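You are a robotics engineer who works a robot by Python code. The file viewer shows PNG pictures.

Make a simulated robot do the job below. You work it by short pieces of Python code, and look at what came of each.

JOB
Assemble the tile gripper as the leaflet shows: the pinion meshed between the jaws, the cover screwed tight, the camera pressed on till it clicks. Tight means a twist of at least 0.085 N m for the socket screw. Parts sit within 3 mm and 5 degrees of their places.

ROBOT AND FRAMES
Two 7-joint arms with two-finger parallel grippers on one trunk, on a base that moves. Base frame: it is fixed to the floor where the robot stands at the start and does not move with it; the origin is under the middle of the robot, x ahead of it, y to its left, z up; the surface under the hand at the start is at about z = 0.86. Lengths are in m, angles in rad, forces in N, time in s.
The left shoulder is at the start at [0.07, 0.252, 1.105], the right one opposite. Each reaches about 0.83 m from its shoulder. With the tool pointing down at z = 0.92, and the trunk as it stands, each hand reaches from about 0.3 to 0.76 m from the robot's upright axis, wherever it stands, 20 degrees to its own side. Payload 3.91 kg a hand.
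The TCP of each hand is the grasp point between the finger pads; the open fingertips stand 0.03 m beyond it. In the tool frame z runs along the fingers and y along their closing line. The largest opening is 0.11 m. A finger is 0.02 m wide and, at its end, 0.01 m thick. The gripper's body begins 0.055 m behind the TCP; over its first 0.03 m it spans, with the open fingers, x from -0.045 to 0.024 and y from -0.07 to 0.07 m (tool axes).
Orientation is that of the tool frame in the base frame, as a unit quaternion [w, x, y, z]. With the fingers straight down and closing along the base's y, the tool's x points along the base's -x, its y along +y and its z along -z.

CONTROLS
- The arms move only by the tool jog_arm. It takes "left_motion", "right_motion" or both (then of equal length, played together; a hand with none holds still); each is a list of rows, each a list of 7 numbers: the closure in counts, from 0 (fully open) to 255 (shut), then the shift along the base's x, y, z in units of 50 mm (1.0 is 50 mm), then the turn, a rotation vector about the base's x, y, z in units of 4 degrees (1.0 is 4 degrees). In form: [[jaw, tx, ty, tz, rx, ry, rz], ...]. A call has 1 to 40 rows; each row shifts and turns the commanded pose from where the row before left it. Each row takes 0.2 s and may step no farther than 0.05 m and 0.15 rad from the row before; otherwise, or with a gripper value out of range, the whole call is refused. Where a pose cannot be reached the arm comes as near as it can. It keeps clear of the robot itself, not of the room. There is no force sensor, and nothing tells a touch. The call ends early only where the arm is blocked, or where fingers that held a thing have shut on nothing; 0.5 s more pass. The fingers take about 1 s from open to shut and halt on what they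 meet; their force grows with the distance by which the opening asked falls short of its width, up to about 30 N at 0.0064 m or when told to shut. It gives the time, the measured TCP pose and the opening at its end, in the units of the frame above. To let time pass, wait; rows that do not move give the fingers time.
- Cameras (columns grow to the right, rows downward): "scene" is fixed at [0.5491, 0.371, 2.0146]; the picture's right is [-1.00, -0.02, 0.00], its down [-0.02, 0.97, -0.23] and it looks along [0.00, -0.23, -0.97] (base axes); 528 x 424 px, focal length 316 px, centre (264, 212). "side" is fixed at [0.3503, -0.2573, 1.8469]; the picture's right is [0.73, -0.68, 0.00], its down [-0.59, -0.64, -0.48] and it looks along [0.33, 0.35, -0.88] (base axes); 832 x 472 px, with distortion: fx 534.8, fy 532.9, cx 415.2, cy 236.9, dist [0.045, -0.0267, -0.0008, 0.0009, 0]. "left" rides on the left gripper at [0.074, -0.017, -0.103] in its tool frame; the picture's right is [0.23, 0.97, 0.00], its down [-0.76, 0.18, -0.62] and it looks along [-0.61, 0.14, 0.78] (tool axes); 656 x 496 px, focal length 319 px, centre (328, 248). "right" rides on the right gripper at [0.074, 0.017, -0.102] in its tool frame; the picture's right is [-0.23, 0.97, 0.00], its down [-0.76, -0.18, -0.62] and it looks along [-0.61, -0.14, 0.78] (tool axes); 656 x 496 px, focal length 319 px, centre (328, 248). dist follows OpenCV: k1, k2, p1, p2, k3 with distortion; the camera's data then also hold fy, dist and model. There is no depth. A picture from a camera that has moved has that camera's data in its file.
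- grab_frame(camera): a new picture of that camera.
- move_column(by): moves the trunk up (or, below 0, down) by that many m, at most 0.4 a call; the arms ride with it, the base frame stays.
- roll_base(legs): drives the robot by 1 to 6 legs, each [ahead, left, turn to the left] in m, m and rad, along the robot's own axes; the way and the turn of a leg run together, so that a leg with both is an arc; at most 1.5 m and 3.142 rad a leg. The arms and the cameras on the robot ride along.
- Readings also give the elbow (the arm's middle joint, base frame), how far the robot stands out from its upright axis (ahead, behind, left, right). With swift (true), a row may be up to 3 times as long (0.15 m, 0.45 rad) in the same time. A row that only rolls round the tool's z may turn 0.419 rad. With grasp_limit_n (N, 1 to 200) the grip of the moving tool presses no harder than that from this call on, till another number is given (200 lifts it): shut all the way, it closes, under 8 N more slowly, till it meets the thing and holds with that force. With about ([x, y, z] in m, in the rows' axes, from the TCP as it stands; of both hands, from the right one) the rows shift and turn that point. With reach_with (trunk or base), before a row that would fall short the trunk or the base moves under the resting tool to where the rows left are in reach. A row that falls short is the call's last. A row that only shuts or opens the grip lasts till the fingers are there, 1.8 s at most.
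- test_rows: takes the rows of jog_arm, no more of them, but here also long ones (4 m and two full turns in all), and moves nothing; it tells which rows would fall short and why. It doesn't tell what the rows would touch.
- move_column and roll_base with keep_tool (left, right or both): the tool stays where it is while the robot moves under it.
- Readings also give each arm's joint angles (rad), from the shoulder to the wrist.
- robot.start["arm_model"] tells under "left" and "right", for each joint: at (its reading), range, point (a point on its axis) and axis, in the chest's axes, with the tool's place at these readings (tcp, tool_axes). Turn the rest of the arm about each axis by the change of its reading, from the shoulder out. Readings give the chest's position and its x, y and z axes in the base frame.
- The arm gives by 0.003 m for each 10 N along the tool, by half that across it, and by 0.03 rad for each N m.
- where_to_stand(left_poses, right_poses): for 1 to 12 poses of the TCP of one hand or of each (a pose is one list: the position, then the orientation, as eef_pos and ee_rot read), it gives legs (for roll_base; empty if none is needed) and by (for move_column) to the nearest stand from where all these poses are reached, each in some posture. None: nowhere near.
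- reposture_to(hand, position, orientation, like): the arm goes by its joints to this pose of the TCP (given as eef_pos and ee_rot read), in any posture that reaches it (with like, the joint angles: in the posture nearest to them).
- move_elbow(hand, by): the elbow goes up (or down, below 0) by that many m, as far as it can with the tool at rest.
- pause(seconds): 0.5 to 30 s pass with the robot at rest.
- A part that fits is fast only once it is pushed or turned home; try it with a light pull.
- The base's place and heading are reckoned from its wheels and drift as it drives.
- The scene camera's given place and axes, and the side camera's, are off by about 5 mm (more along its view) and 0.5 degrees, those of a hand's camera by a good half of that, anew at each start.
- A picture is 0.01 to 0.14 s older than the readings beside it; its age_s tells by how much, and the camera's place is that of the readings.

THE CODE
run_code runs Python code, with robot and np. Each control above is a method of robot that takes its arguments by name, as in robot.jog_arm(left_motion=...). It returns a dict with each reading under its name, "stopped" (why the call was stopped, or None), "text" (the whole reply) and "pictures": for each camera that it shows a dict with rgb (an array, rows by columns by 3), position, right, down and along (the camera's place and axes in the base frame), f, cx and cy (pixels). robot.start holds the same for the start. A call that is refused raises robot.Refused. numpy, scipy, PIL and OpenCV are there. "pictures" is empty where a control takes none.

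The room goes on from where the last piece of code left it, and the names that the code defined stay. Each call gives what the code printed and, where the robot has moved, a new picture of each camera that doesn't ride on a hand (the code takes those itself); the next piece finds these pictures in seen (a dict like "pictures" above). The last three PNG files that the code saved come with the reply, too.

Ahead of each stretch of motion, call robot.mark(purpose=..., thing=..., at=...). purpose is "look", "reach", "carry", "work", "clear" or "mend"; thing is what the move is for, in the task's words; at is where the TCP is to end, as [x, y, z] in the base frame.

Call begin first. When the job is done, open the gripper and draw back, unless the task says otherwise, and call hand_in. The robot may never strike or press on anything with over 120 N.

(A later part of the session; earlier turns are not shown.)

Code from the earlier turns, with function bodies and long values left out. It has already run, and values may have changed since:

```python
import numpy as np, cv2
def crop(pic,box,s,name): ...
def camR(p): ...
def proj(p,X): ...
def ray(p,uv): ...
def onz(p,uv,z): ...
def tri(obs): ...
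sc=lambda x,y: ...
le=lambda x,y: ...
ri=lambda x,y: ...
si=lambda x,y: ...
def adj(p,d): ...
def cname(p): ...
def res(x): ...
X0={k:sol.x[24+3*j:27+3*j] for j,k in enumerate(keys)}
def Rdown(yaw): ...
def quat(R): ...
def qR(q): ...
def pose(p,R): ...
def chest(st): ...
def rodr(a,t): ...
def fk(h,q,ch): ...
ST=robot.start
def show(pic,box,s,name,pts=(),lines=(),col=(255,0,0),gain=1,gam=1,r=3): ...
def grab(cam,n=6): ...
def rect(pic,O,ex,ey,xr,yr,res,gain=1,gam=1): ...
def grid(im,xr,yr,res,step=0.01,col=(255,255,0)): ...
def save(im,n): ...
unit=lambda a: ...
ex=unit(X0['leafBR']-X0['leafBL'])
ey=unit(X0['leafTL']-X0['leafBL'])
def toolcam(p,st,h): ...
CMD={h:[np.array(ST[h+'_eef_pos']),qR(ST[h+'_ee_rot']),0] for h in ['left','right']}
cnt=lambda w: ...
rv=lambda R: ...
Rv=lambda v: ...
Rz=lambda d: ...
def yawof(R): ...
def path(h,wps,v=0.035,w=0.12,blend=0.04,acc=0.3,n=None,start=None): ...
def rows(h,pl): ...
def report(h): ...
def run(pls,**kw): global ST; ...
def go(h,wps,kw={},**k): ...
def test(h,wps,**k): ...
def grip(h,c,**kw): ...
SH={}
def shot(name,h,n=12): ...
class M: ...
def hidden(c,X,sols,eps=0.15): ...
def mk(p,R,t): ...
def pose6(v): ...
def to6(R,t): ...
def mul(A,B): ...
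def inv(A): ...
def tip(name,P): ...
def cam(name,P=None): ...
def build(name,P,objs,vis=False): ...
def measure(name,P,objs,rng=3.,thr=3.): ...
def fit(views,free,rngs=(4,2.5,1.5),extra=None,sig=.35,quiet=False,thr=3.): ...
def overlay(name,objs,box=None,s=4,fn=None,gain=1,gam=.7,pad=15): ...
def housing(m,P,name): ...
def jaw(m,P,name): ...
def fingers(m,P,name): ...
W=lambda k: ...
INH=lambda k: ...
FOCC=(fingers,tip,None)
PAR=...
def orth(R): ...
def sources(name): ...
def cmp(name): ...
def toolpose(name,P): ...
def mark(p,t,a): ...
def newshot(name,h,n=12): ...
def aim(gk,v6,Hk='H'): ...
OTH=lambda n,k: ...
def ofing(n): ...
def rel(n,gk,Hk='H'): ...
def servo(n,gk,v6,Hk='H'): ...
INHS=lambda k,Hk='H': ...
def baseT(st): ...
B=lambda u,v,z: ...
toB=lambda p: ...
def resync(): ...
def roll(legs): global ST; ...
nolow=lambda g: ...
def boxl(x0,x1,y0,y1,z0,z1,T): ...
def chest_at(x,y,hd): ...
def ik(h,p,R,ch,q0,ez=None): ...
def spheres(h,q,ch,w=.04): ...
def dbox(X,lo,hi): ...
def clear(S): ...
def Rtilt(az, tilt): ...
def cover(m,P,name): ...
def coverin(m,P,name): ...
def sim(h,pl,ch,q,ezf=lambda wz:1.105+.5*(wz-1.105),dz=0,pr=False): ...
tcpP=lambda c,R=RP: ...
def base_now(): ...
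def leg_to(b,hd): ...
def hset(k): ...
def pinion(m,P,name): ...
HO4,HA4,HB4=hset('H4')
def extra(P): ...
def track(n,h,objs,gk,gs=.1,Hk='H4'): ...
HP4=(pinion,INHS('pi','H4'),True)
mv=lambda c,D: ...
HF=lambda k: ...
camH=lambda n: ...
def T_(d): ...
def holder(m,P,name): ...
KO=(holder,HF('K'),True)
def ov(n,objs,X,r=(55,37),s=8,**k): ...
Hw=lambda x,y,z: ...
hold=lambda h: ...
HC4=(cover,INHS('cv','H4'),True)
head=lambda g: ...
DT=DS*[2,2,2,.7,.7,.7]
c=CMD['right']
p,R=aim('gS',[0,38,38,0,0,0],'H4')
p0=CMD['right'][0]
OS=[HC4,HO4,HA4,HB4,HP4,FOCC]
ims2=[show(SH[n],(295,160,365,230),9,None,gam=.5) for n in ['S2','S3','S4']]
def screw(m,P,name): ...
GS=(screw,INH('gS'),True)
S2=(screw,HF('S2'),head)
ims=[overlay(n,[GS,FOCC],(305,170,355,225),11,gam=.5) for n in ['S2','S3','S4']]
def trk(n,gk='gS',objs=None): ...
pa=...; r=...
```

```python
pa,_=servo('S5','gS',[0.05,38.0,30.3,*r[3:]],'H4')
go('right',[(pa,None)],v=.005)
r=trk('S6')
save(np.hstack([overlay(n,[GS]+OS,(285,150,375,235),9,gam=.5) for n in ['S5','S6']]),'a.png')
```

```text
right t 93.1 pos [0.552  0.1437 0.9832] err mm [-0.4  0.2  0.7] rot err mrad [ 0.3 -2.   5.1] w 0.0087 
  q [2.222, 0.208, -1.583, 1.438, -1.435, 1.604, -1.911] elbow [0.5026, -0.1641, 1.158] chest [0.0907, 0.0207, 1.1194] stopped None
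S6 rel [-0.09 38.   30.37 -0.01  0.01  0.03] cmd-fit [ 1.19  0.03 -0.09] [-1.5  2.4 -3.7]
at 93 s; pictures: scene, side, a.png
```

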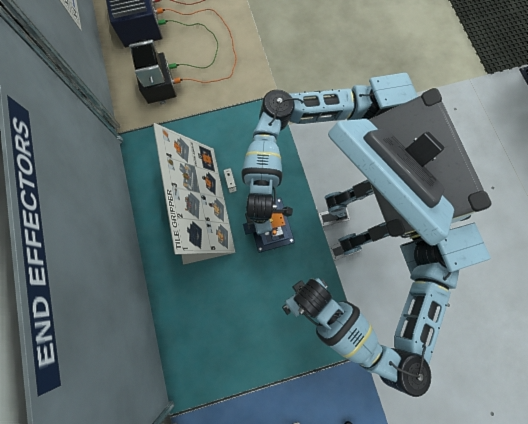

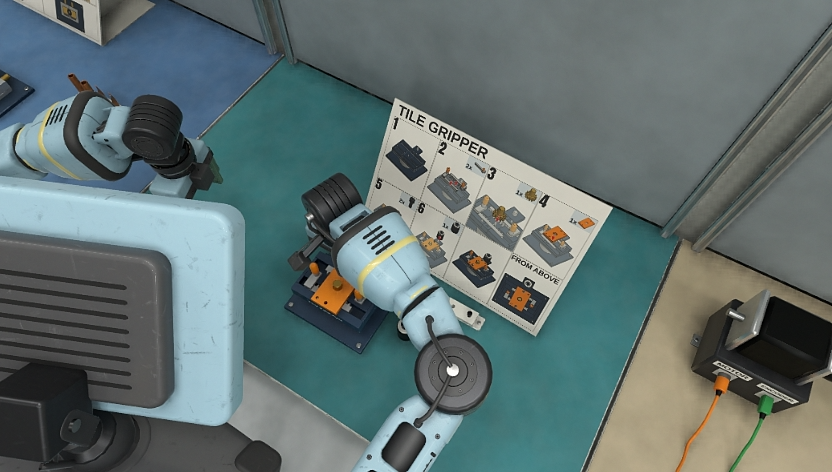

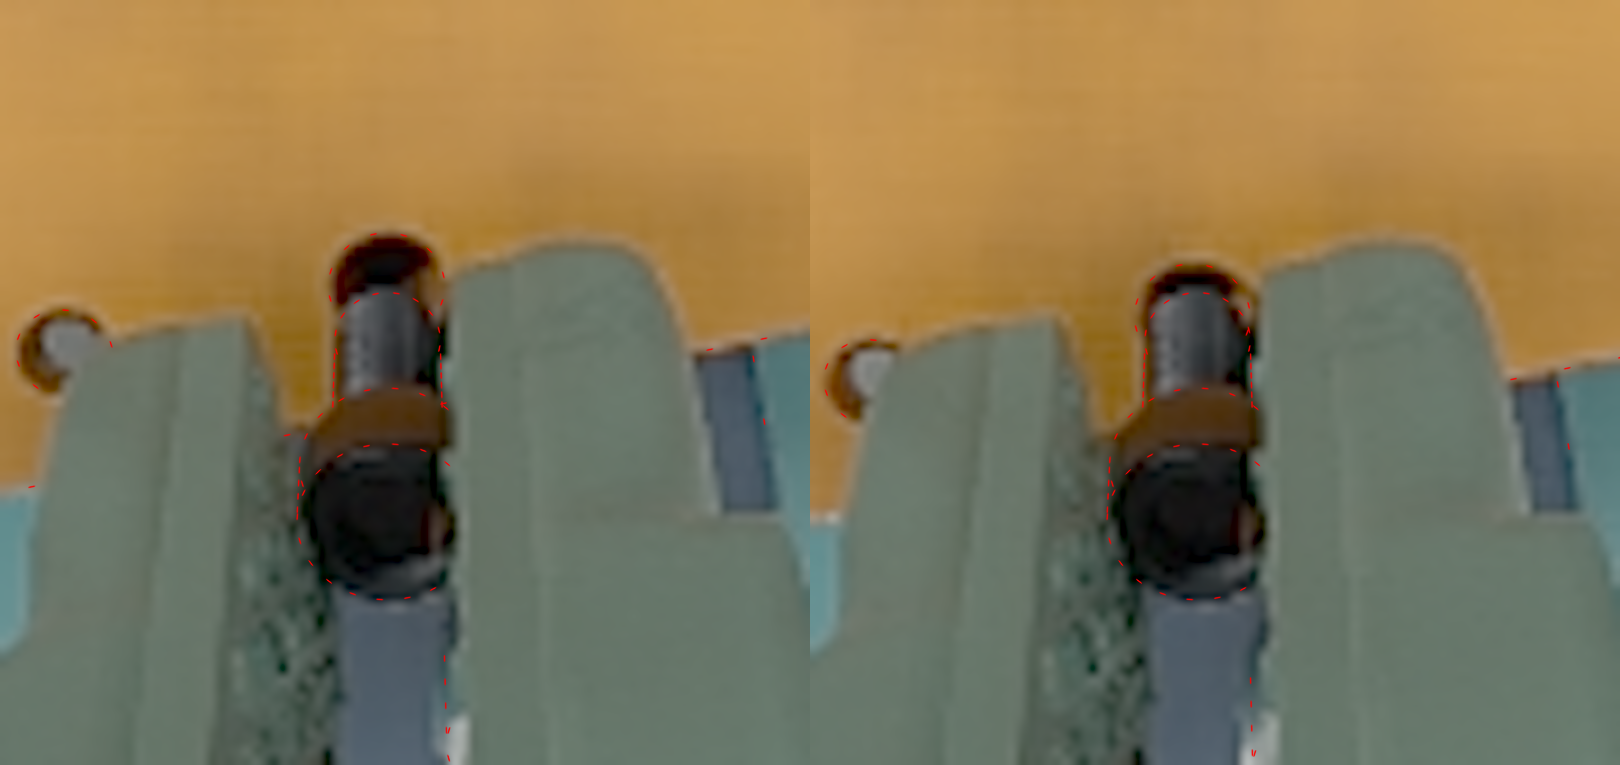

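```python
pa,_=servo('S6','gS',[0.1,37.85,26,*r[3:]],'H4')
go('right',[(pa,None)],v=.0025)
r=trk('S7');ns=['S7']
if r[2]<26.9:
    pa,_=servo('S7','gS',[r[0]*.3,37.9+(r[1]-37.9)*.3,19.5,*r[3:]],'H4')
    go('right',[(pa,None)],v=.0025)
    r=trk('S8');ns.append('S8')
save(np.hstack([overlay(n,[GS]+OS,(285,150,375,235),9,gam=.5) for n in ns]),'a.png')
```

```text
right t 94.2 pos [0.5516 0.1431 0.9782] err mm [-0.7 -0.2  0. ] rot err mrad [ 0.3 -2.   3.1] w 0.0087 
  q [2.215, 0.208, -1.588, 1.44, -1.44, 1.599, -1.909] elbow [0.5047, -0.1604, 1.1575] chest [0.0908, 0.0207, 1.1194] stopped None
S7 rel [ 0.07 38.33 25.71 -0.03 -0.02 -0.01] cmd-fit [ 0.73 -0.15  0.2 ] [-1.   2.2 -3.1]
right t 95.5 pos [0.5515 0.1425 0.972 ] err mm [-0.5 -0.7  0. ] rot err mrad [ 0.3 -2.   5.1] w 0.0087 
  q [2.206, 0.211, -1.592, 1.449, -1.449, 1.59, -1.906] elbow [0.5089, -0.1608, 1.1539] chest [0.0908, 0.0207, 1.1194] stopped None
S8 rel [ 0.56 37.66 20.    0.01  0.    0.03] cmd-fit [ 0.95  0.49 -0.3 ] [-1.5  2.6 -3.8]
at 96 s; pictures: scene, side, a.png
```

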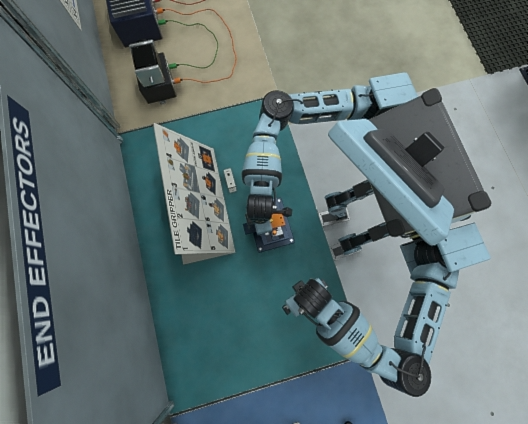

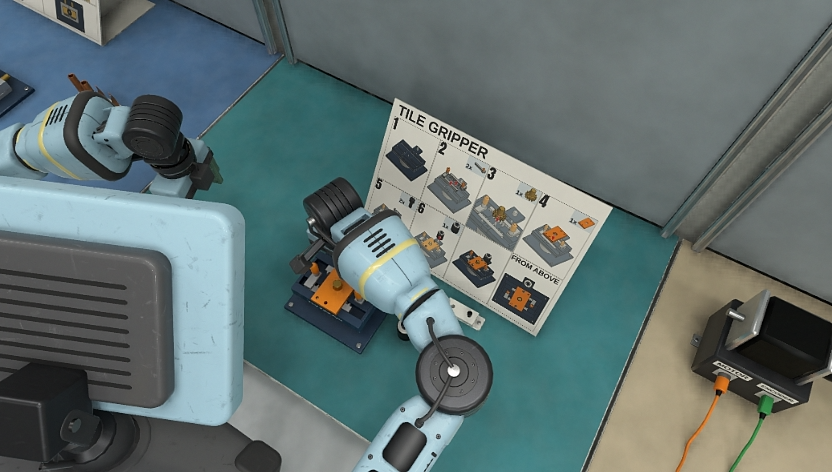

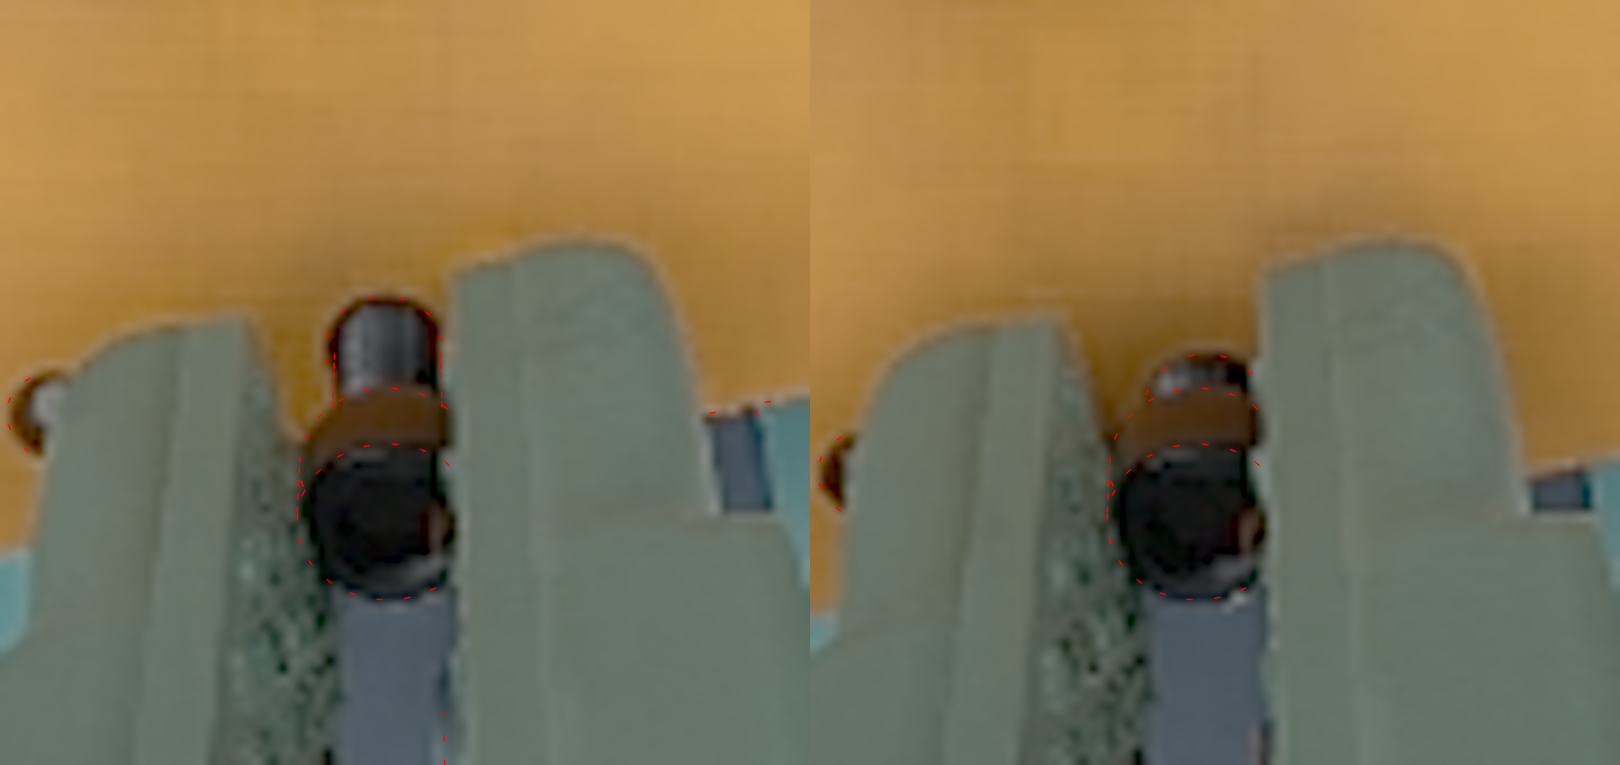

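```python
pa,_=servo('S8','gS',[0.1,37.9,18,*r[3:]],'H4')
go('right',[(pa,None)],v=.002)
r=trk('S9')
```

```text
right t 96.2 pos [0.5513 0.1429 0.97  ] err mm [-0.9 -0.8  0. ] rot err mrad [ 2.3 -1.7  1.1] w 0.0087 
  q [2.204, 0.211, -1.593, 1.449, -1.452, 1.588, -1.904] elbow [0.5089, -0.1608, 1.1539] chest [0.0911, 0.0205, 1.1194] stopped None
S9 rel [ 0.42 37.89 18.62  0.05  0.01 -0.06] cmd-fit [ 0.88  0.8  -0.92] [-1.8  3.2 -2.3]
at 96 s; pictures: scene, side
```

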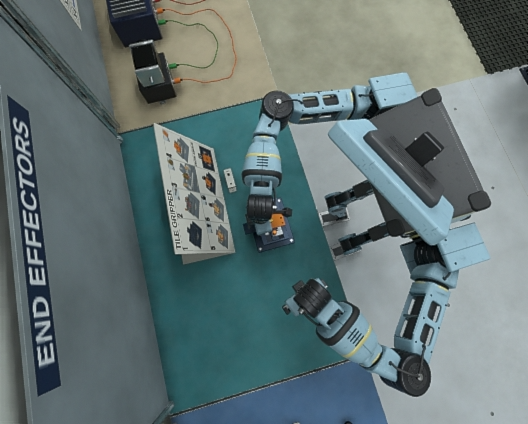

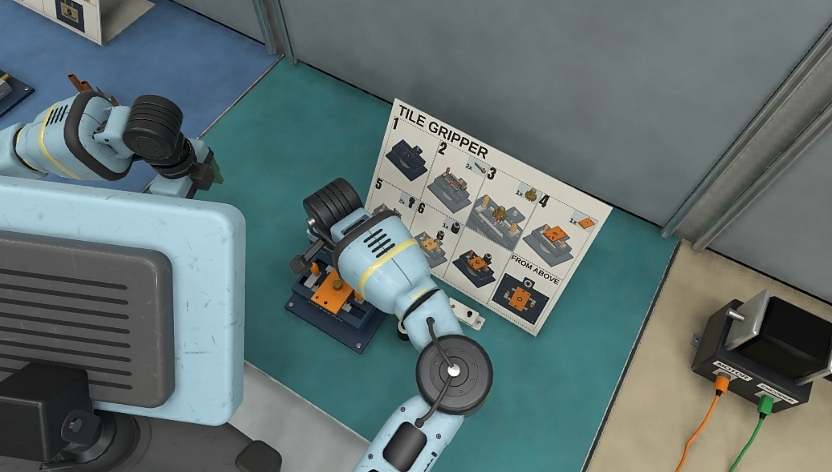

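```python
def twist(h,deg,dz=0,off=(0,0),step=.40,shift=(0,0,0),g=None):
    p0,R0,g0=CMD[h];g0=g0 if g is None else g;o=R0@np.array([-off[0],off[1],0])/1e3
    A=abs(np.radians(deg));prof=lambda n:np.array([min(1,.5*(i+1),.5*(n-i)) for i in range(n)]);n=1
    while prof(n).sum()*step<A: n+=1
    f=np.cumsum(prof(n));f=f/f[-1];ax=-R0[:,2];out=[]
    for s in f:
        Q=Rv(ax*np.radians(deg)*s);out.append((p0+o-Q@o+(np.array([0,0,dz/1e3])+shift)*s,Q@R0,g0))
    return out
mark('work','first screw',Hw(0,38,39))
run({'right':twist('right',-268,-1.5,PAR['gS'][:2],step=.33)})
r=trk('S10')
save(np.hstack([overlay(n,[GS]+OS,(285,150,375,235),9,gam=.5) for n in ['S9','S10']]),'a.png')
overlay('S10',OS+[GS],(0,0,656,400),2,'b.png',gam=.8)
```

```text
right t 99.9 pos [0.5511 0.1417 0.9708] err mm [-1.8 -1.   2.3] rot err mrad [ 1.6 -1.2 -8.2] w 0.0087 
  q [2.442, 0.169, -1.92, 1.447, -1.173, 1.347, 2.716] elbow [0.4891, -0.1556, 1.2161] chest [0.0913, 0.0219, 1.1176] stopped None
S10 rel [-0.1  38.12 17.73 -0.05 -0.21 91.39] cmd-fit [ 0.79  0.26 -1.53] [-2.7  2.3  7.3]
at 100 s; pictures: scene, side, a.png, b.png
```

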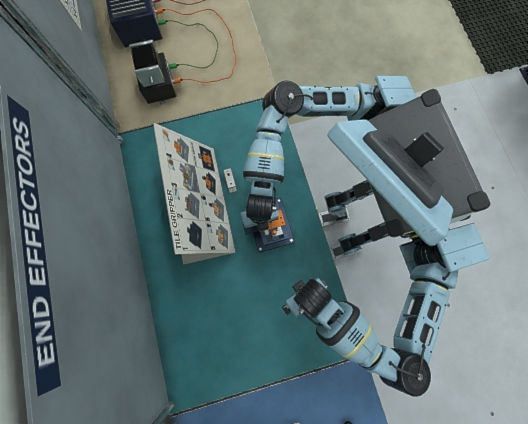

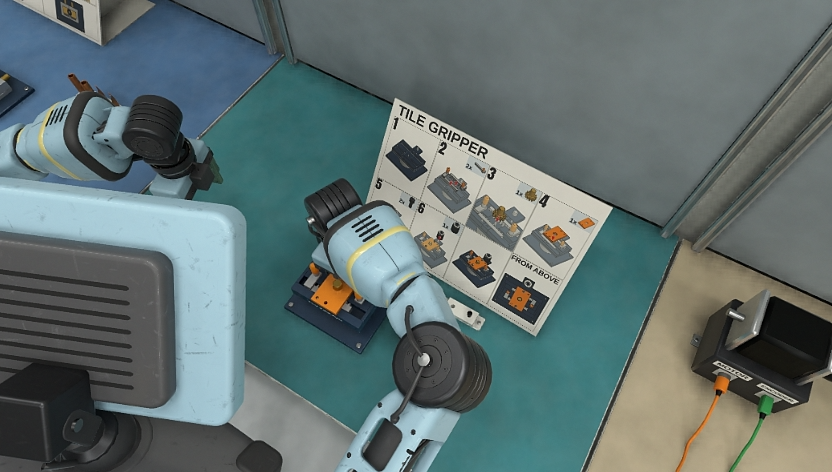

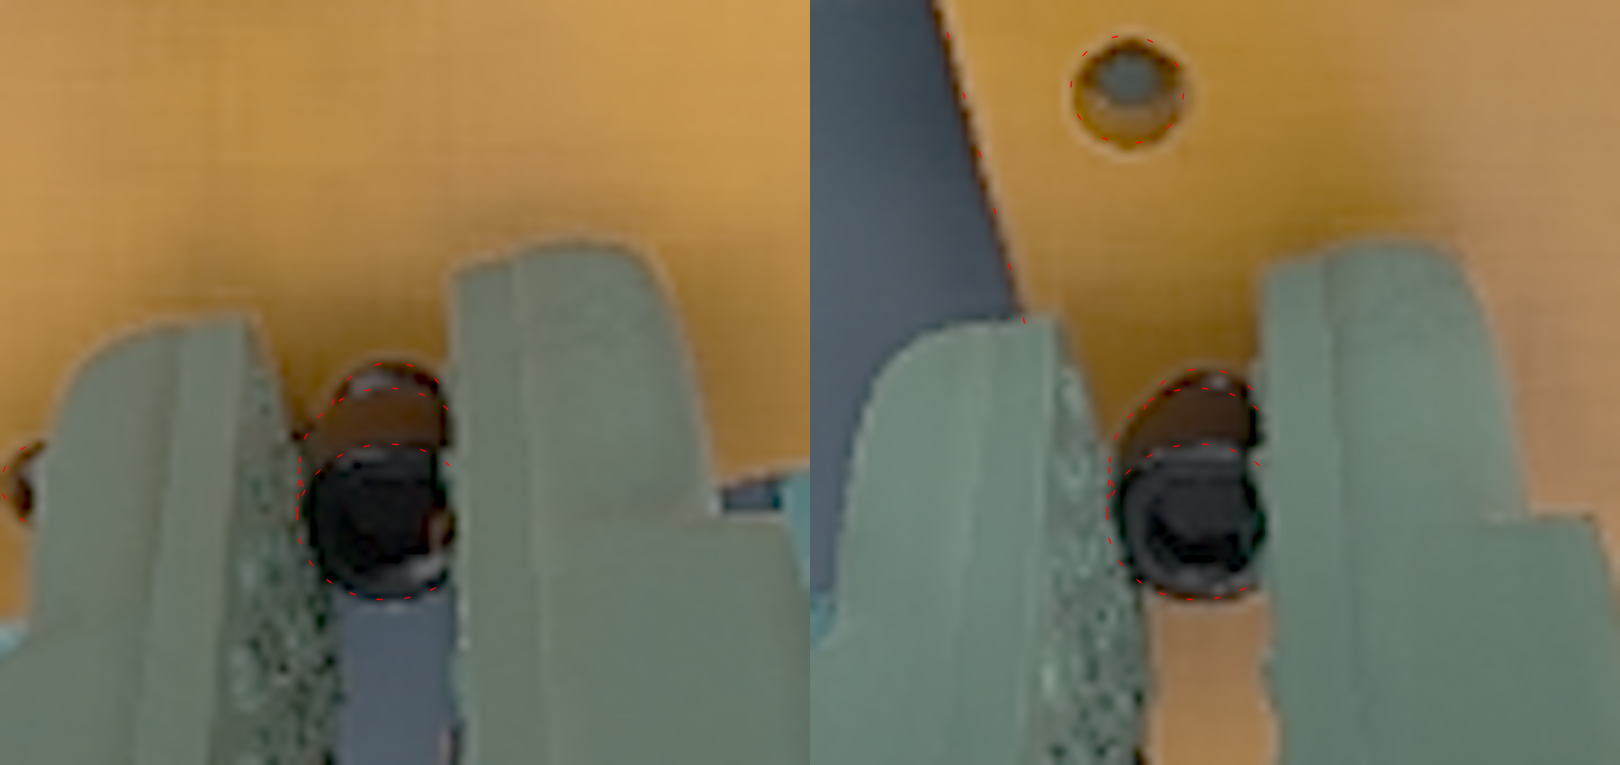

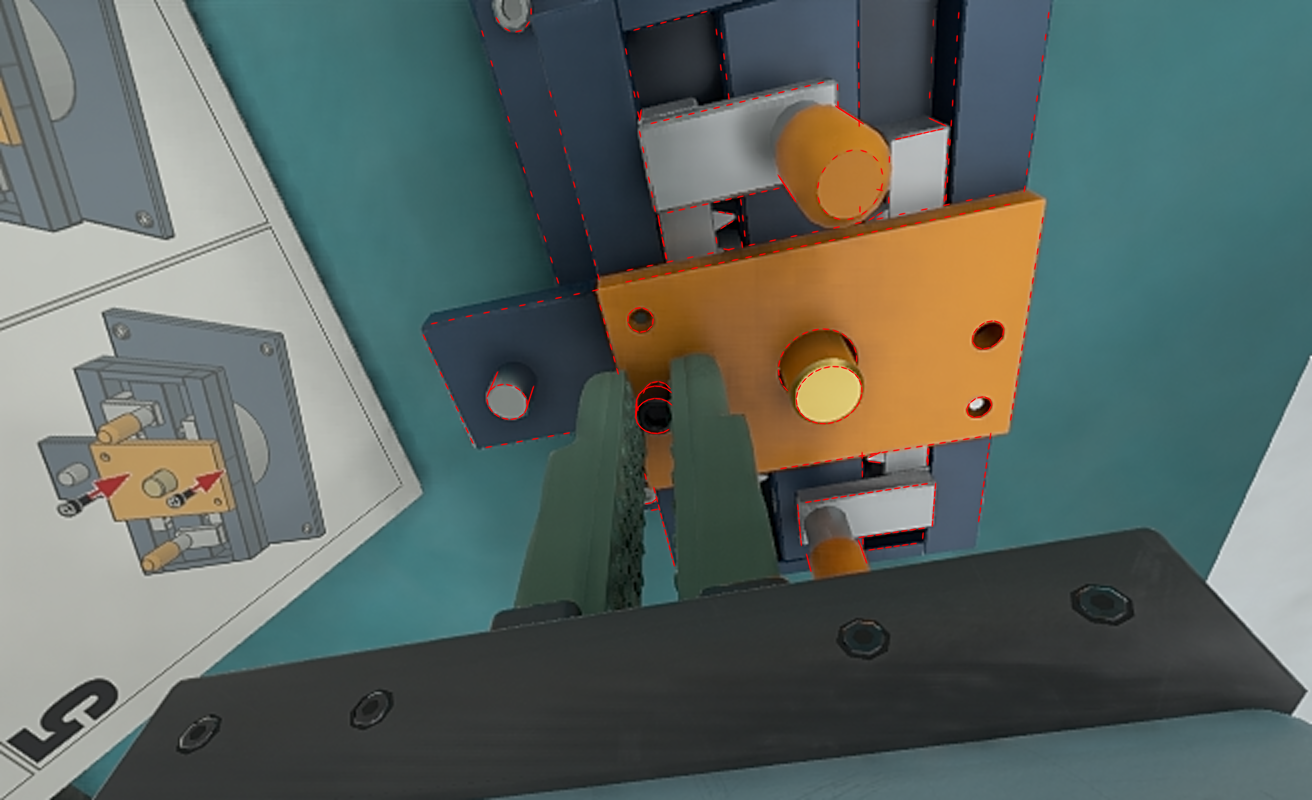

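```python
OFFR=np.array([.0009,.00015,0])
PAR['sF']=np.array([0,38.03,17.7,0,0,0.]);PAR['sN']=np.array([0,-38.03,17.7,0,0,0.])
def meas(n,k,objs=None):
    newshot(n,'right',10);O=objs or OS;SS=(screw,HF(k),head)
    fit({n:O+[(screw,HF(k),None)]},{'d_'+n:DT},quiet=True)
    fit({n:[SS,FOCC]},{k:[0,0,1.5,0,0,0]},(2,1.5,1),quiet=True,thr=12)
    Rc,pc=toolpose(n,PAR);g=to6(*mul(inv(tip(n,PAR)),HF(k)(n,PAR)))
    print(n,'head top %.2f'%PAR[k][2],'in tip',np.round(g[:3],2),'cmd-fit',np.round((SH[n]['cmd'][0]-pc)*1e3,2),np.round(rv(SH[n]['cmd'][1]@Rc.T)*1e3,1));return g
def back(k,deg=315,dep=5.0):
    grip('right',cnt(.018))
    tgt=Hw(PAR[k][0],PAR[k][1],PAR[k][2]-dep+30)+OFFR
    run({'right':twist('right',deg,shift=tgt-CMD['right'][0])})
back('sF')
g=meas('T1','sF')
SF=(screw,HF('sF'),head)
save(np.hstack([overlay('T1',[SF]+OS,(285,160,375,235),9,gam=.5),show(SH['T1'],(285,160,375,235),9,None,gam=.45)]),'a.png')
```

```text
right t 100.4 pos [0.5516 0.1425 0.9683] err mm [-1.3 -0.2 -0.2] rot err mrad [ 3.2 -2.3 -1. ] w 0.0177 
  q [2.44, 0.169, -1.92, 1.449, -1.175, 1.346, 2.71] elbow [0.4904, -0.1562, 1.2136] chest [0.0914, 0.022, 1.1176] stopped None
right t 103.8 pos [0.5509 0.1439 0.9703] err mm [-2.2  0.5 -0. ] rot err mrad [ 7.6 -4.7  5.4] w 0.0177 
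  q [2.196, 0.209, -1.569, 1.449, -1.466, 1.604, -2.723] elbow [0.5051, -0.1614, 1.1493] chest [0.0915, 0.022, 1.1174] stopped None
T1 head top 17.95 in tip [-0.42 -1.13  4.92] cmd-fit [ 1.85 -0.56 -0.33] [-6.5  5.1 -4.6]
at 104 s; pictures: scene, side, a.png
```

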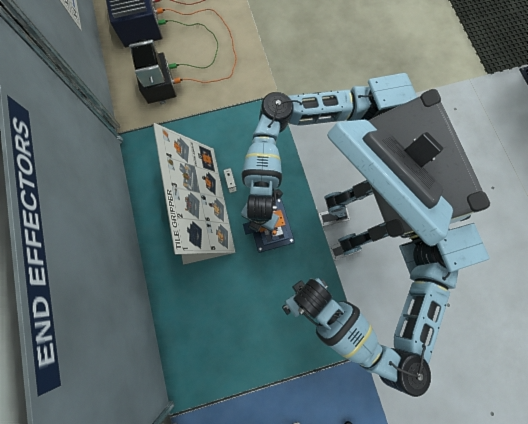

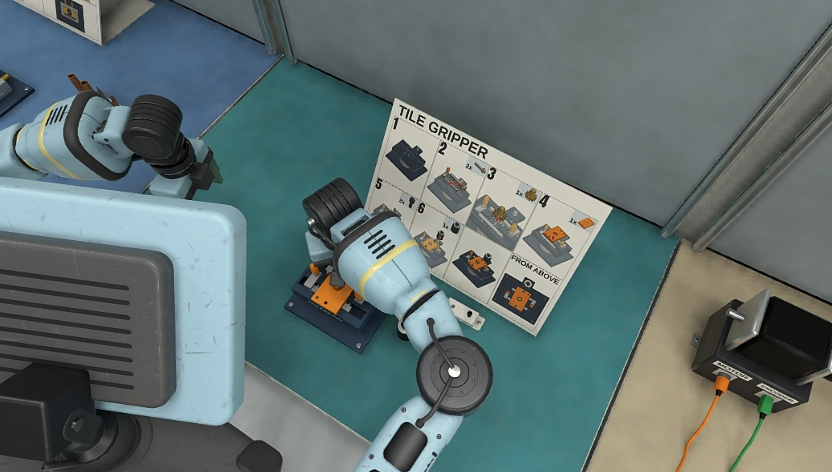

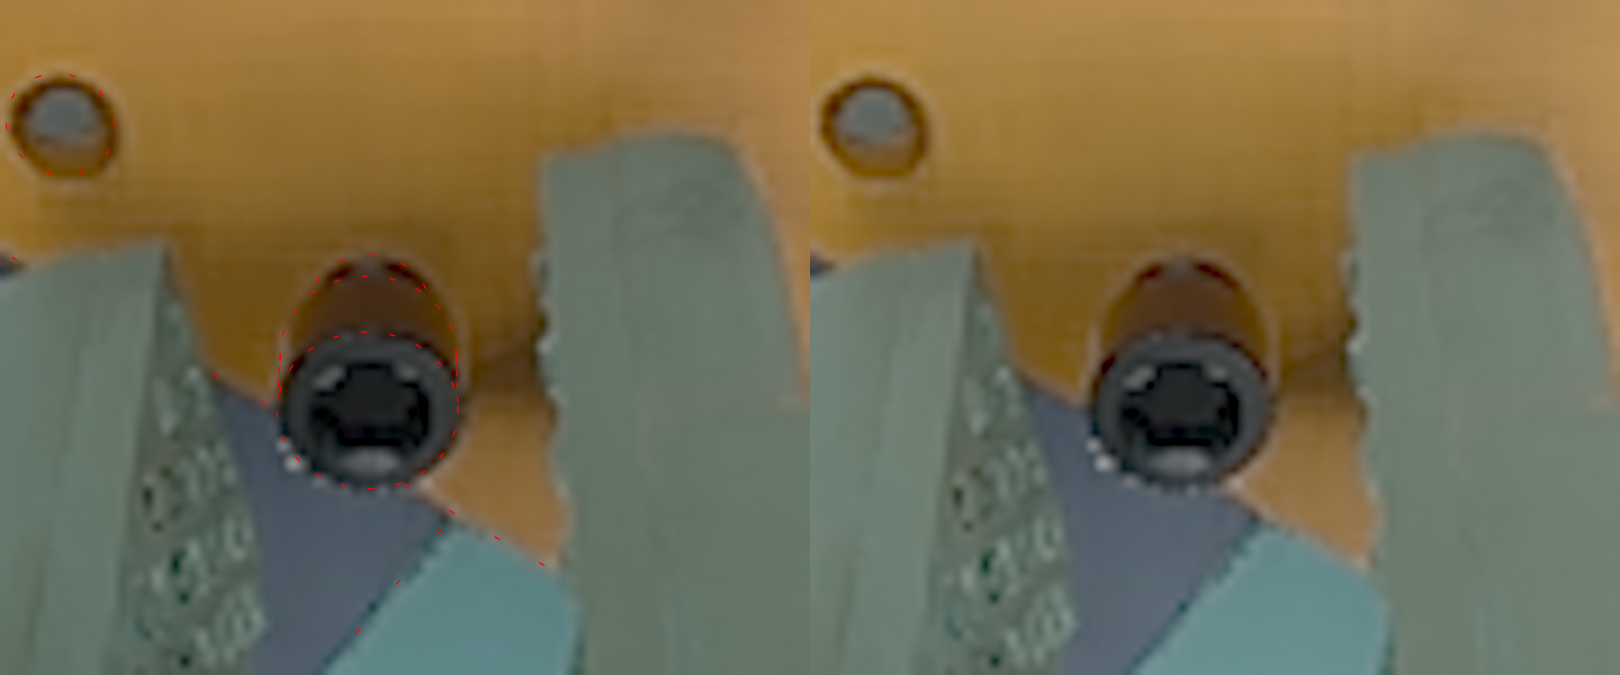

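```python
def stroke(g,deg=315,dz=-1.0,step=.40):
    grip('right',255)
    run({'right':twist('right',-deg,dz,(g[0]*.5,0),step=step)})
def headimg(n,k,z=None):
    R,t=pose6(PAR['H4']);return rect(cam(n),Hw(PAR[k][0],PAR[k][1],ZS[n] if z is None else z),R[:,0],R[:,1],(-.007,.007),(-.007,.007),.00004,gam=.5,gain=1.5)
ZS={'T1':PAR['sF'][2]}
for i in (2,3):
    stroke(g);back_z=PAR['sF'][2];PAR['sF'][2]-=.87
    newshot('T%de'%i,'right',6)
    back('sF');g=meas('T%d'%i,'sF');ZS['T%d'%i]=PAR['sF'][2]
save(np.hstack([headimg(n,'sF') for n in ZS]),'a.png')
save(np.hstack([overlay(n,[SF]+OS,(295,170,365,235),8,gam=.5) for n in ZS]),'b.png')
```

```text
right t 104.3 pos [0.5508 0.144  0.9711] err mm [-2.3  0.6  0.8] rot err mrad [-1.7 -1.  -1.8] w 0.0085 
  q [2.196, 0.206, -1.571, 1.438, -1.461, 1.611, -2.724] elbow [0.5086, -0.1633, 1.1471] chest [0.0916, 0.022, 1.1174] stopped None
right t 107.7 pos [0.5518 0.143  0.9703] err mm [-1.2 -0.4  1. ] rot err mrad [ 0.4 -2.8 -1. ] w 0.0085 
  q [2.433, 0.169, -1.904, 1.443, -1.185, 1.36, 2.717] elbow [0.4882, -0.155, 1.2115] chest [0.0914, 0.022, 1.1172] stopped None
right t 108.3 pos [0.5509 0.1437 0.9685] err mm [-2.1  0.3 -0.8] rot err mrad [ 0.4 -2.8 -1. ] w 0.0175 
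  q [2.431, 0.169, -1.906, 1.445, -1.187, 1.358, 2.717] elbow [0.4905, -0.1517, 1.2103] chest [0.0915, 0.022, 1.1172] stopped None
right t 111.7 pos [0.5512 0.1446 0.9695] err mm [-1.9  1.2 -0.2] rot err mrad [ 4.8 -4.1  0.9] w 0.0175 
  q [2.194, 0.209, -1.573, 1.447, -1.464, 1.6, -2.721] elbow [0.5063, -0.1616, 1.1463] chest [0.0913, 0.022, 1.1179] stopped None
T2 head top 17.04 in tip [-0.23 -1.25  5.42] cmd-fit [ 1.99 -0.48  0.46] [-5.7  3.2 -1.7]
right t 112.7 pos [0.5525 0.1429 0.9698] err mm [-0.6 -0.5  0.1] rot err mrad [-2.4 -3.8 -1.8] w 0.0083 
  q [2.196, 0.208, -1.576, 1.443, -1.464, 1.606, -2.721] elbow [0.5057, -0.1601, 1.1437] chest [0.0916, 0.0219, 1.1179] stopped None
right t 116.1 pos [0.5517 0.1432 0.9683] err mm [-1.3 -0.2 -0.4] rot err mrad [-1.2 -1.6  0.6] w 0.0082 
  q [2.431, 0.169, -1.901, 1.443, -1.189, 1.365, 2.716] elbow [0.4898, -0.1516, 1.2133] chest [0.0915, 0.0202, 1.1153] stopped None
right t 116.9 pos [0.5497 0.1449 0.9662] err mm [-3.3  1.5 -2.5] rot err mrad [-4.  -2.1 -1. ] w 0.0181 
  q [2.431, 0.168, -1.901, 1.445, -1.19, 1.363, 2.723] elbow [0.4933, -0.1532, 1.2089] chest [0.0916, 0.0207, 1.1153] stopped None
right t 120.4 pos [0.5518 0.1435 0.9684] err mm [-1.3  0.1 -0.4] rot err mrad [ 2.1 -3.4  0.9] w 0.0181 
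  q [2.185, 0.209, -1.562, 1.447, -1.477, 1.611, -2.717] elbow [0.5064, -0.1606, 1.1415] chest [0.0919, 0.0206, 1.1171] stopped None
T3 head top 16.17 in tip [ 0.13 -0.57  5.7 ] cmd-fit [1.56 0.05 0.7 ] [-1.9  4.1  2. ]
at 120 s; pictures: scene, side, a.png, b.png
```

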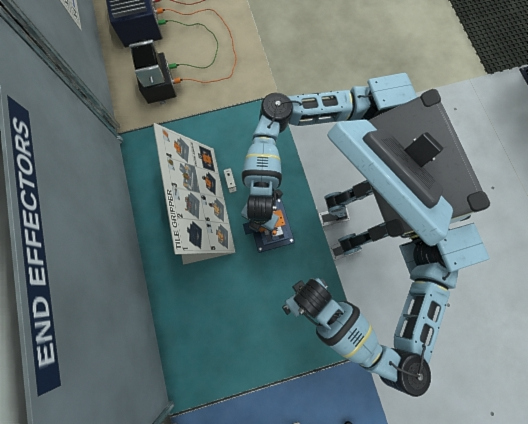

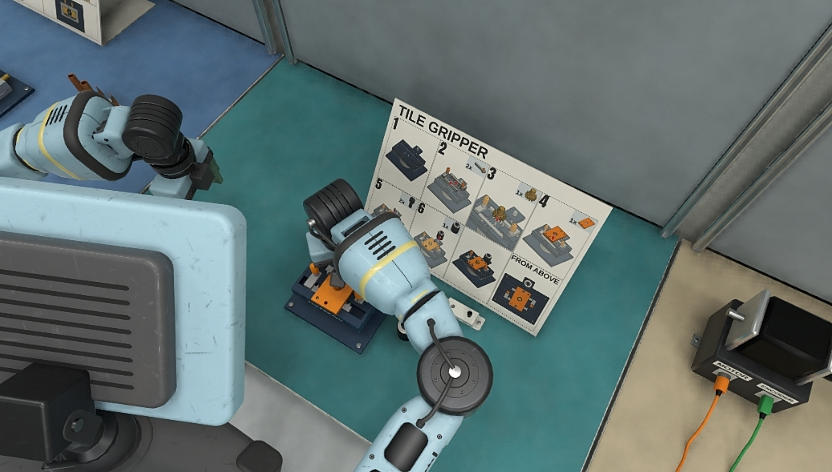

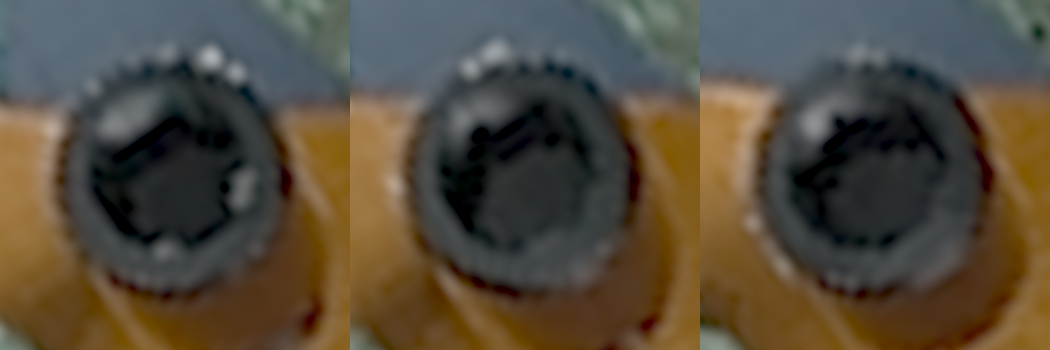

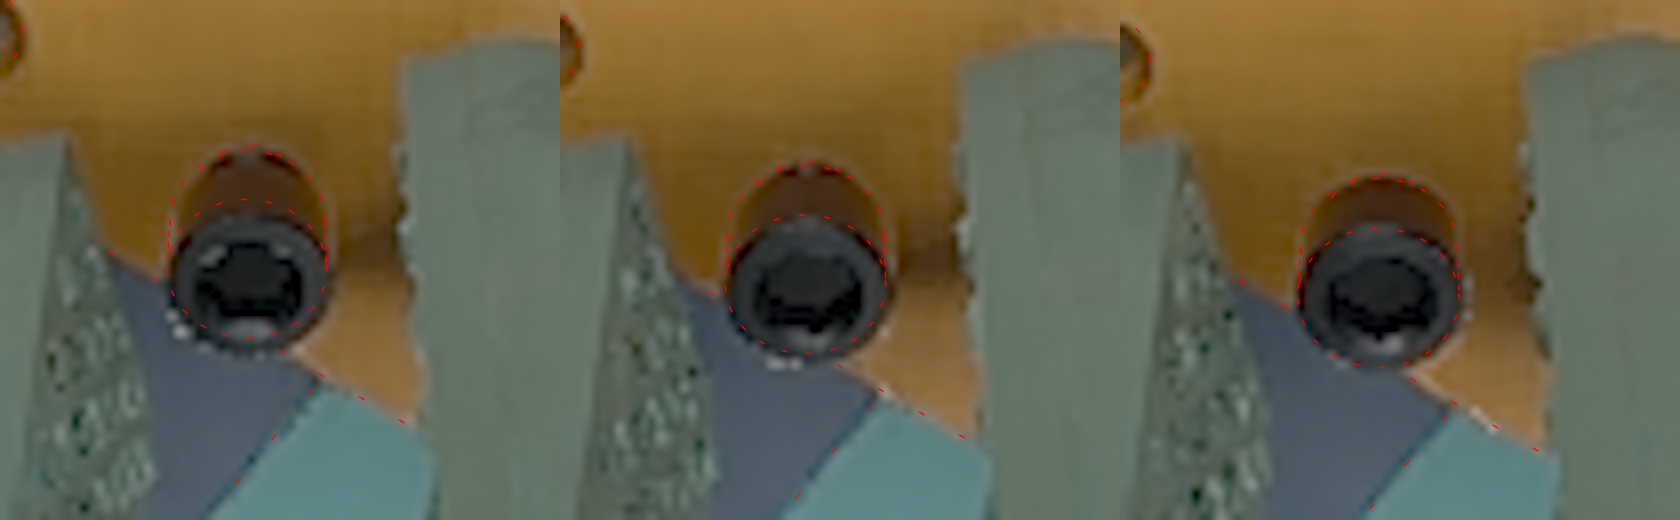

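```python
OFFR=np.array([.0016,-.0002,.0003])
def report(h):
    p=np.array(ST[h+'_eef_pos']);R=qR(ST[h+'_ee_rot'])
    print(' ',h,'t',ST['t'],'err mm',np.round((p-CMD[h][0])*1e3,1),'mrad',np.round(rv(R@CMD[h][1].T)*1e3,1),'w',ST[h+'_gripper_width'],'q7',ST[h+'_joint angles'][6],ST['stopped'] or '')
for i in (4,5):
    stroke(g,dz=-.9);PAR['sF'][2]-=.87
    newshot('T%de'%i,'right',6)
    back('sF',dep=4.7);g=meas('T%d'%i,'sF');ZS['T%d'%i]=PAR['sF'][2]
save(np.hstack([headimg(n,'sF') for n in ZS]),'a.png')
```

```text
right t 120.9 err mm [-1.  -0.2 -0.4] mrad [ 0.4 -4.5  0.9] w 0.0085 q7 -2.719 
  right t 124.3 err mm [-1.3 -0.4 -0. ] mrad [ 3.2 -2.4 -3.8] w 0.0085 q7 2.728 
  right t 124.8 err mm [-1.3  0.6 -0. ] mrad [-0.7 -4.4 -1. ] w 0.0187 q7 2.723 
  right t 128.3 err mm [-2.   0.1 -0.6] mrad [0.  0.  5.4] w 0.0185 q7 -2.728 
T4 head top 15.25 in tip [ 0.45 -0.62  5.39] cmd-fit [ 2.36 -0.08  1.05] [ 0.4  0.2 -4.3]
  right t 128.8 err mm [-1.7 -0.1 -0.6] mrad [ 1.  -1.7  2.6] w 0.0089 q7 -2.723 
  right t 132.2 err mm [-2.1 -1.1  0.5] mrad [ 0.4 -2.8  1.8] w 0.0085 q7 2.721 
  right t 132.7 err mm [-2.   0.4  1.1] mrad [-5.1 -3.7 -3.8] w 0.0182 q7 2.721 
  right t 136.2 err mm [-3.4  1.1  0.5] mrad [ 1.  -1.7 -0.1] w 0.0185 q7 -2.723 
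T5 head top 14.44 in tip [ 0.07 -0.92  4.53] cmd-fit [ 2.49 -0.55  0.07] [-0.2  1.6  1.2]
at 136 s; pictures: scene, side, a.png
```

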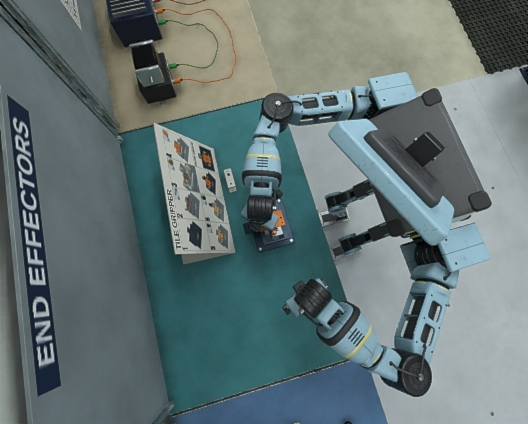

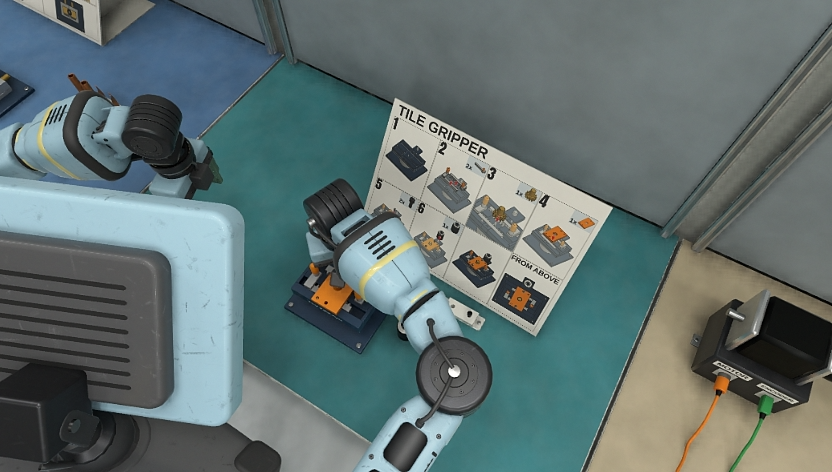

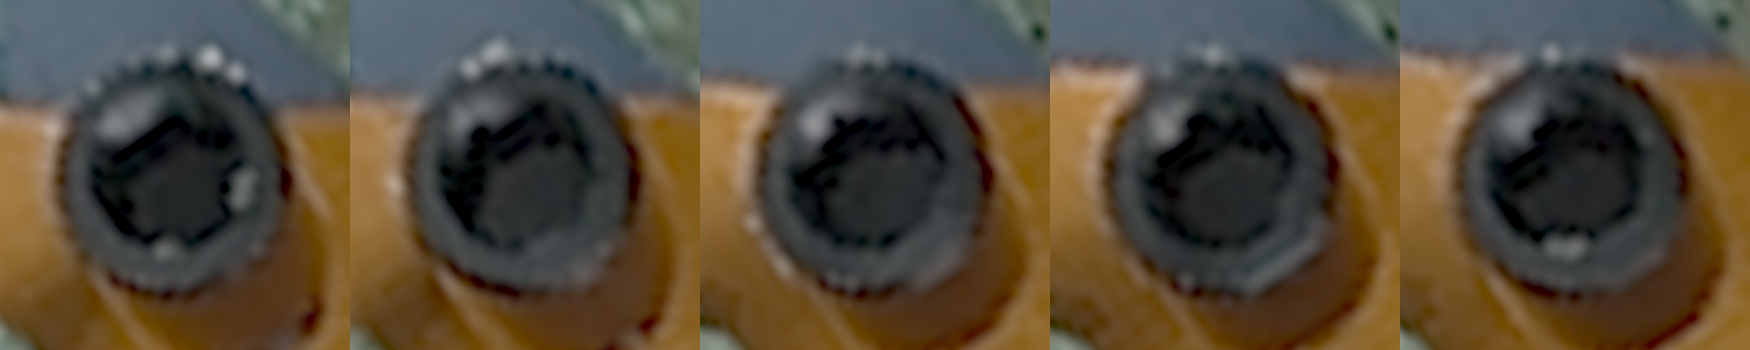

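```python
def look(n,k):
    newshot(n,'right',16);fit({n:OS+[(screw,HF(k),None)]},{'d_'+n:DT},quiet=True)
    Rc,pc=toolpose(n,PAR);g=to6(*mul(inv(tip(n,PAR)),HF(k)(n,PAR)))
    print(n,'tip z %.2f'%((pc[2]-.03)*1e3-PAR['H4'][2]),'in tip',np.round(g[:3],2),'cmd-fit',np.round((SH[n]['cmd'][0]-pc)*1e3,2),np.round(rv(SH[n]['cmd'][1]@Rc.T)*1e3,1))
grip('right',255);look('U0','sF');ns=['U0']
for i,(d,dz) in enumerate([(150,-.45),(80,-.15),(85,-.1)]):
    run({'right':twist('right',-d,dz,step=.25)});ns.append('U%d'%(i+1));look(ns[-1],'sF')
save(np.vstack([np.hstack([headimg(n,'sF',14.) for n in ns]),np.hstack([show(SH[n],(310,195,345,230),10,None,gam=.5,gain=1.5) for n in ns])]),'a.png')
```

```text
right t 136.7 err mm [-3.   0.6  0.5] mrad [ 1.  -1.7  5.4] w 0.0089 q7 -2.726 
U0 tip z 9.92 in tip [ 0.33 -0.23  4.52] cmd-fit [ 2.02 -0.    0.05] [-0.4  2.6 -3.1]
  right t 139.5 err mm [-3.1  1.1  0.9] mrad [0.  0.  3.6] w 0.0087 q7 -0.119 
U1 tip z 10.10 in tip [1.12 0.27 4.34] cmd-fit [ 1.93 -1.33 -0.58] [ 1.  -0.1 -4.5]
  right t 141.2 err mm [-1.7 -1.2  0.2] mrad [ 0.2 -2.   1.1] w 0.0086 q7 1.262 
U2 tip z 9.80 in tip [0.69 0.08 4.64] cmd-fit [ 0.97 -0.42 -0.42] [-0.7  1.  -2.6]
  right t 143.0 err mm [-2.1 -1.4  0.3] mrad [-2.8 -0.4 10.7] w 0.0083 q7 2.714 
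U3 tip z 9.84 in tip [ 0.62 -0.39  4.6 ] cmd-fit [ 1.82  0.44 -0.56] [  2.6   1.7 -10.5]
at 143 s; pictures: scene, side, a.png
```

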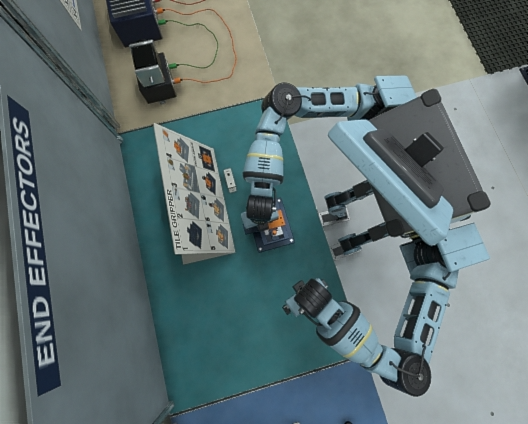

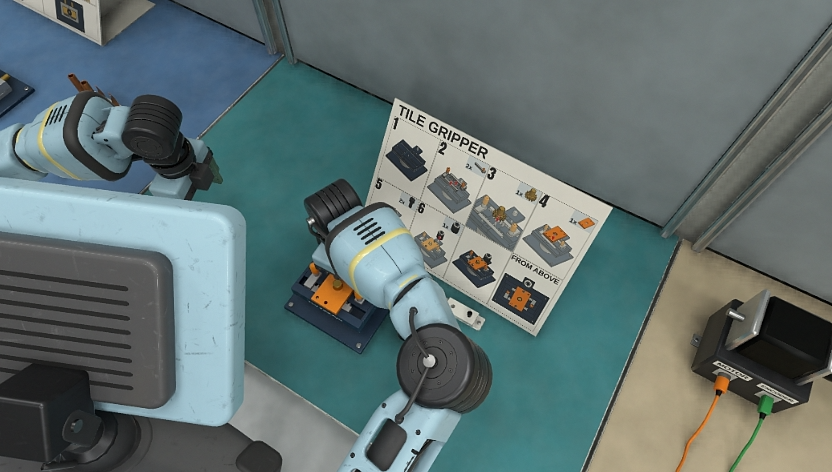

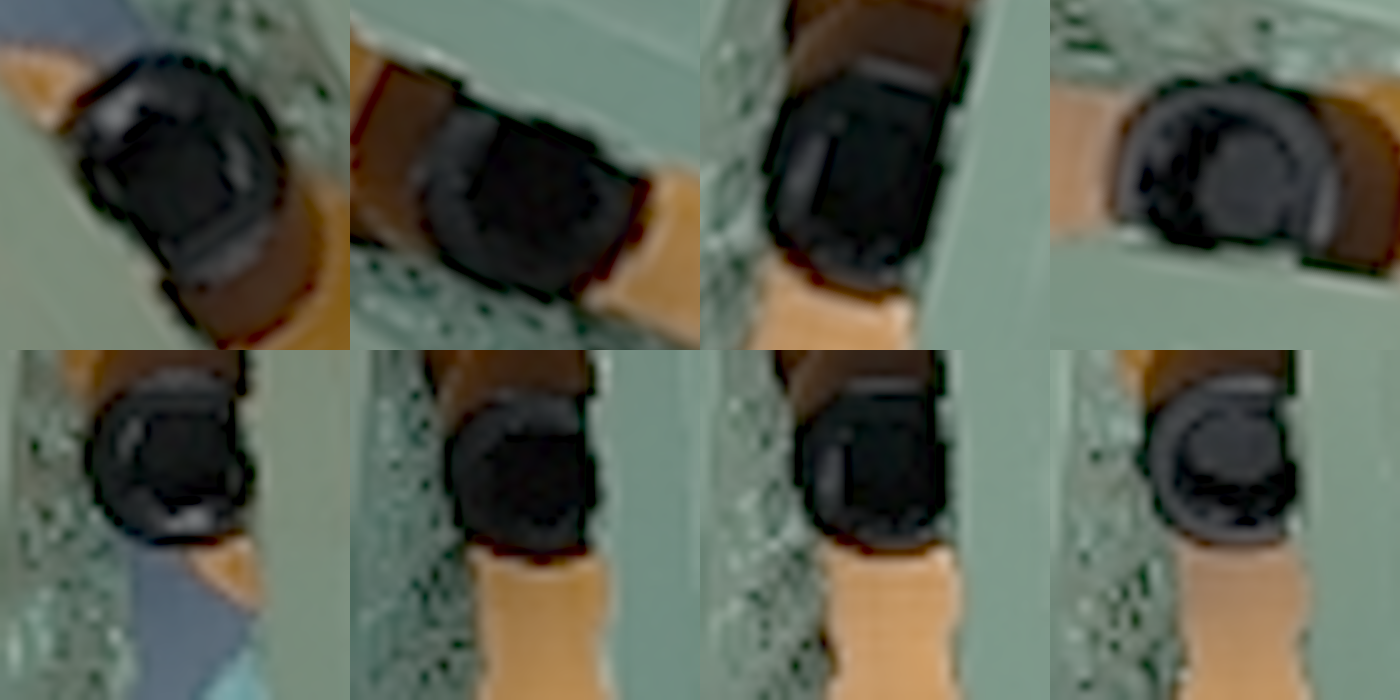

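```python
p0=CMD['right'][0].copy()
go('right',[(p0+[0,0,.005],None)],v=.003);look('U4','sF')
Rc,pc=toolpose('U4',PAR);ns=['U3','U4']
if (CMD['right'][0]-pc)[2]>.003:
    go('right',[(p0+[0,0,.0095],None)],v=.003);look('U5','sF');ns.append('U5')
save(np.hstack([overlay(n,[SF]+OS,(295,170,365,235),8,gam=.5) for n in ns]),'b.png')
```

```text
right t 143.8 err mm [-2.1 -1.4 -4.7] mrad [-2.8 -0.4  6.2] w 0.0083 q7 2.717 
U4 tip z 9.75 in tip [ 0.57 -0.4   4.69] cmd-fit [1.83 0.39 4.53] [ 3.2  1.1 -6.5]
  right t 145.1 err mm [-2.9 -0.9 -8.3] mrad [-6.   1.9  3.4] w 0.0084 q7 2.721 
U5 tip z 11.35 in tip [ 0.42 -0.4   3.1 ] cmd-fit [1.81 0.13 7.43] [ 7.1 -1.7 -2. ]
at 145 s; pictures: scene, side, b.png
```

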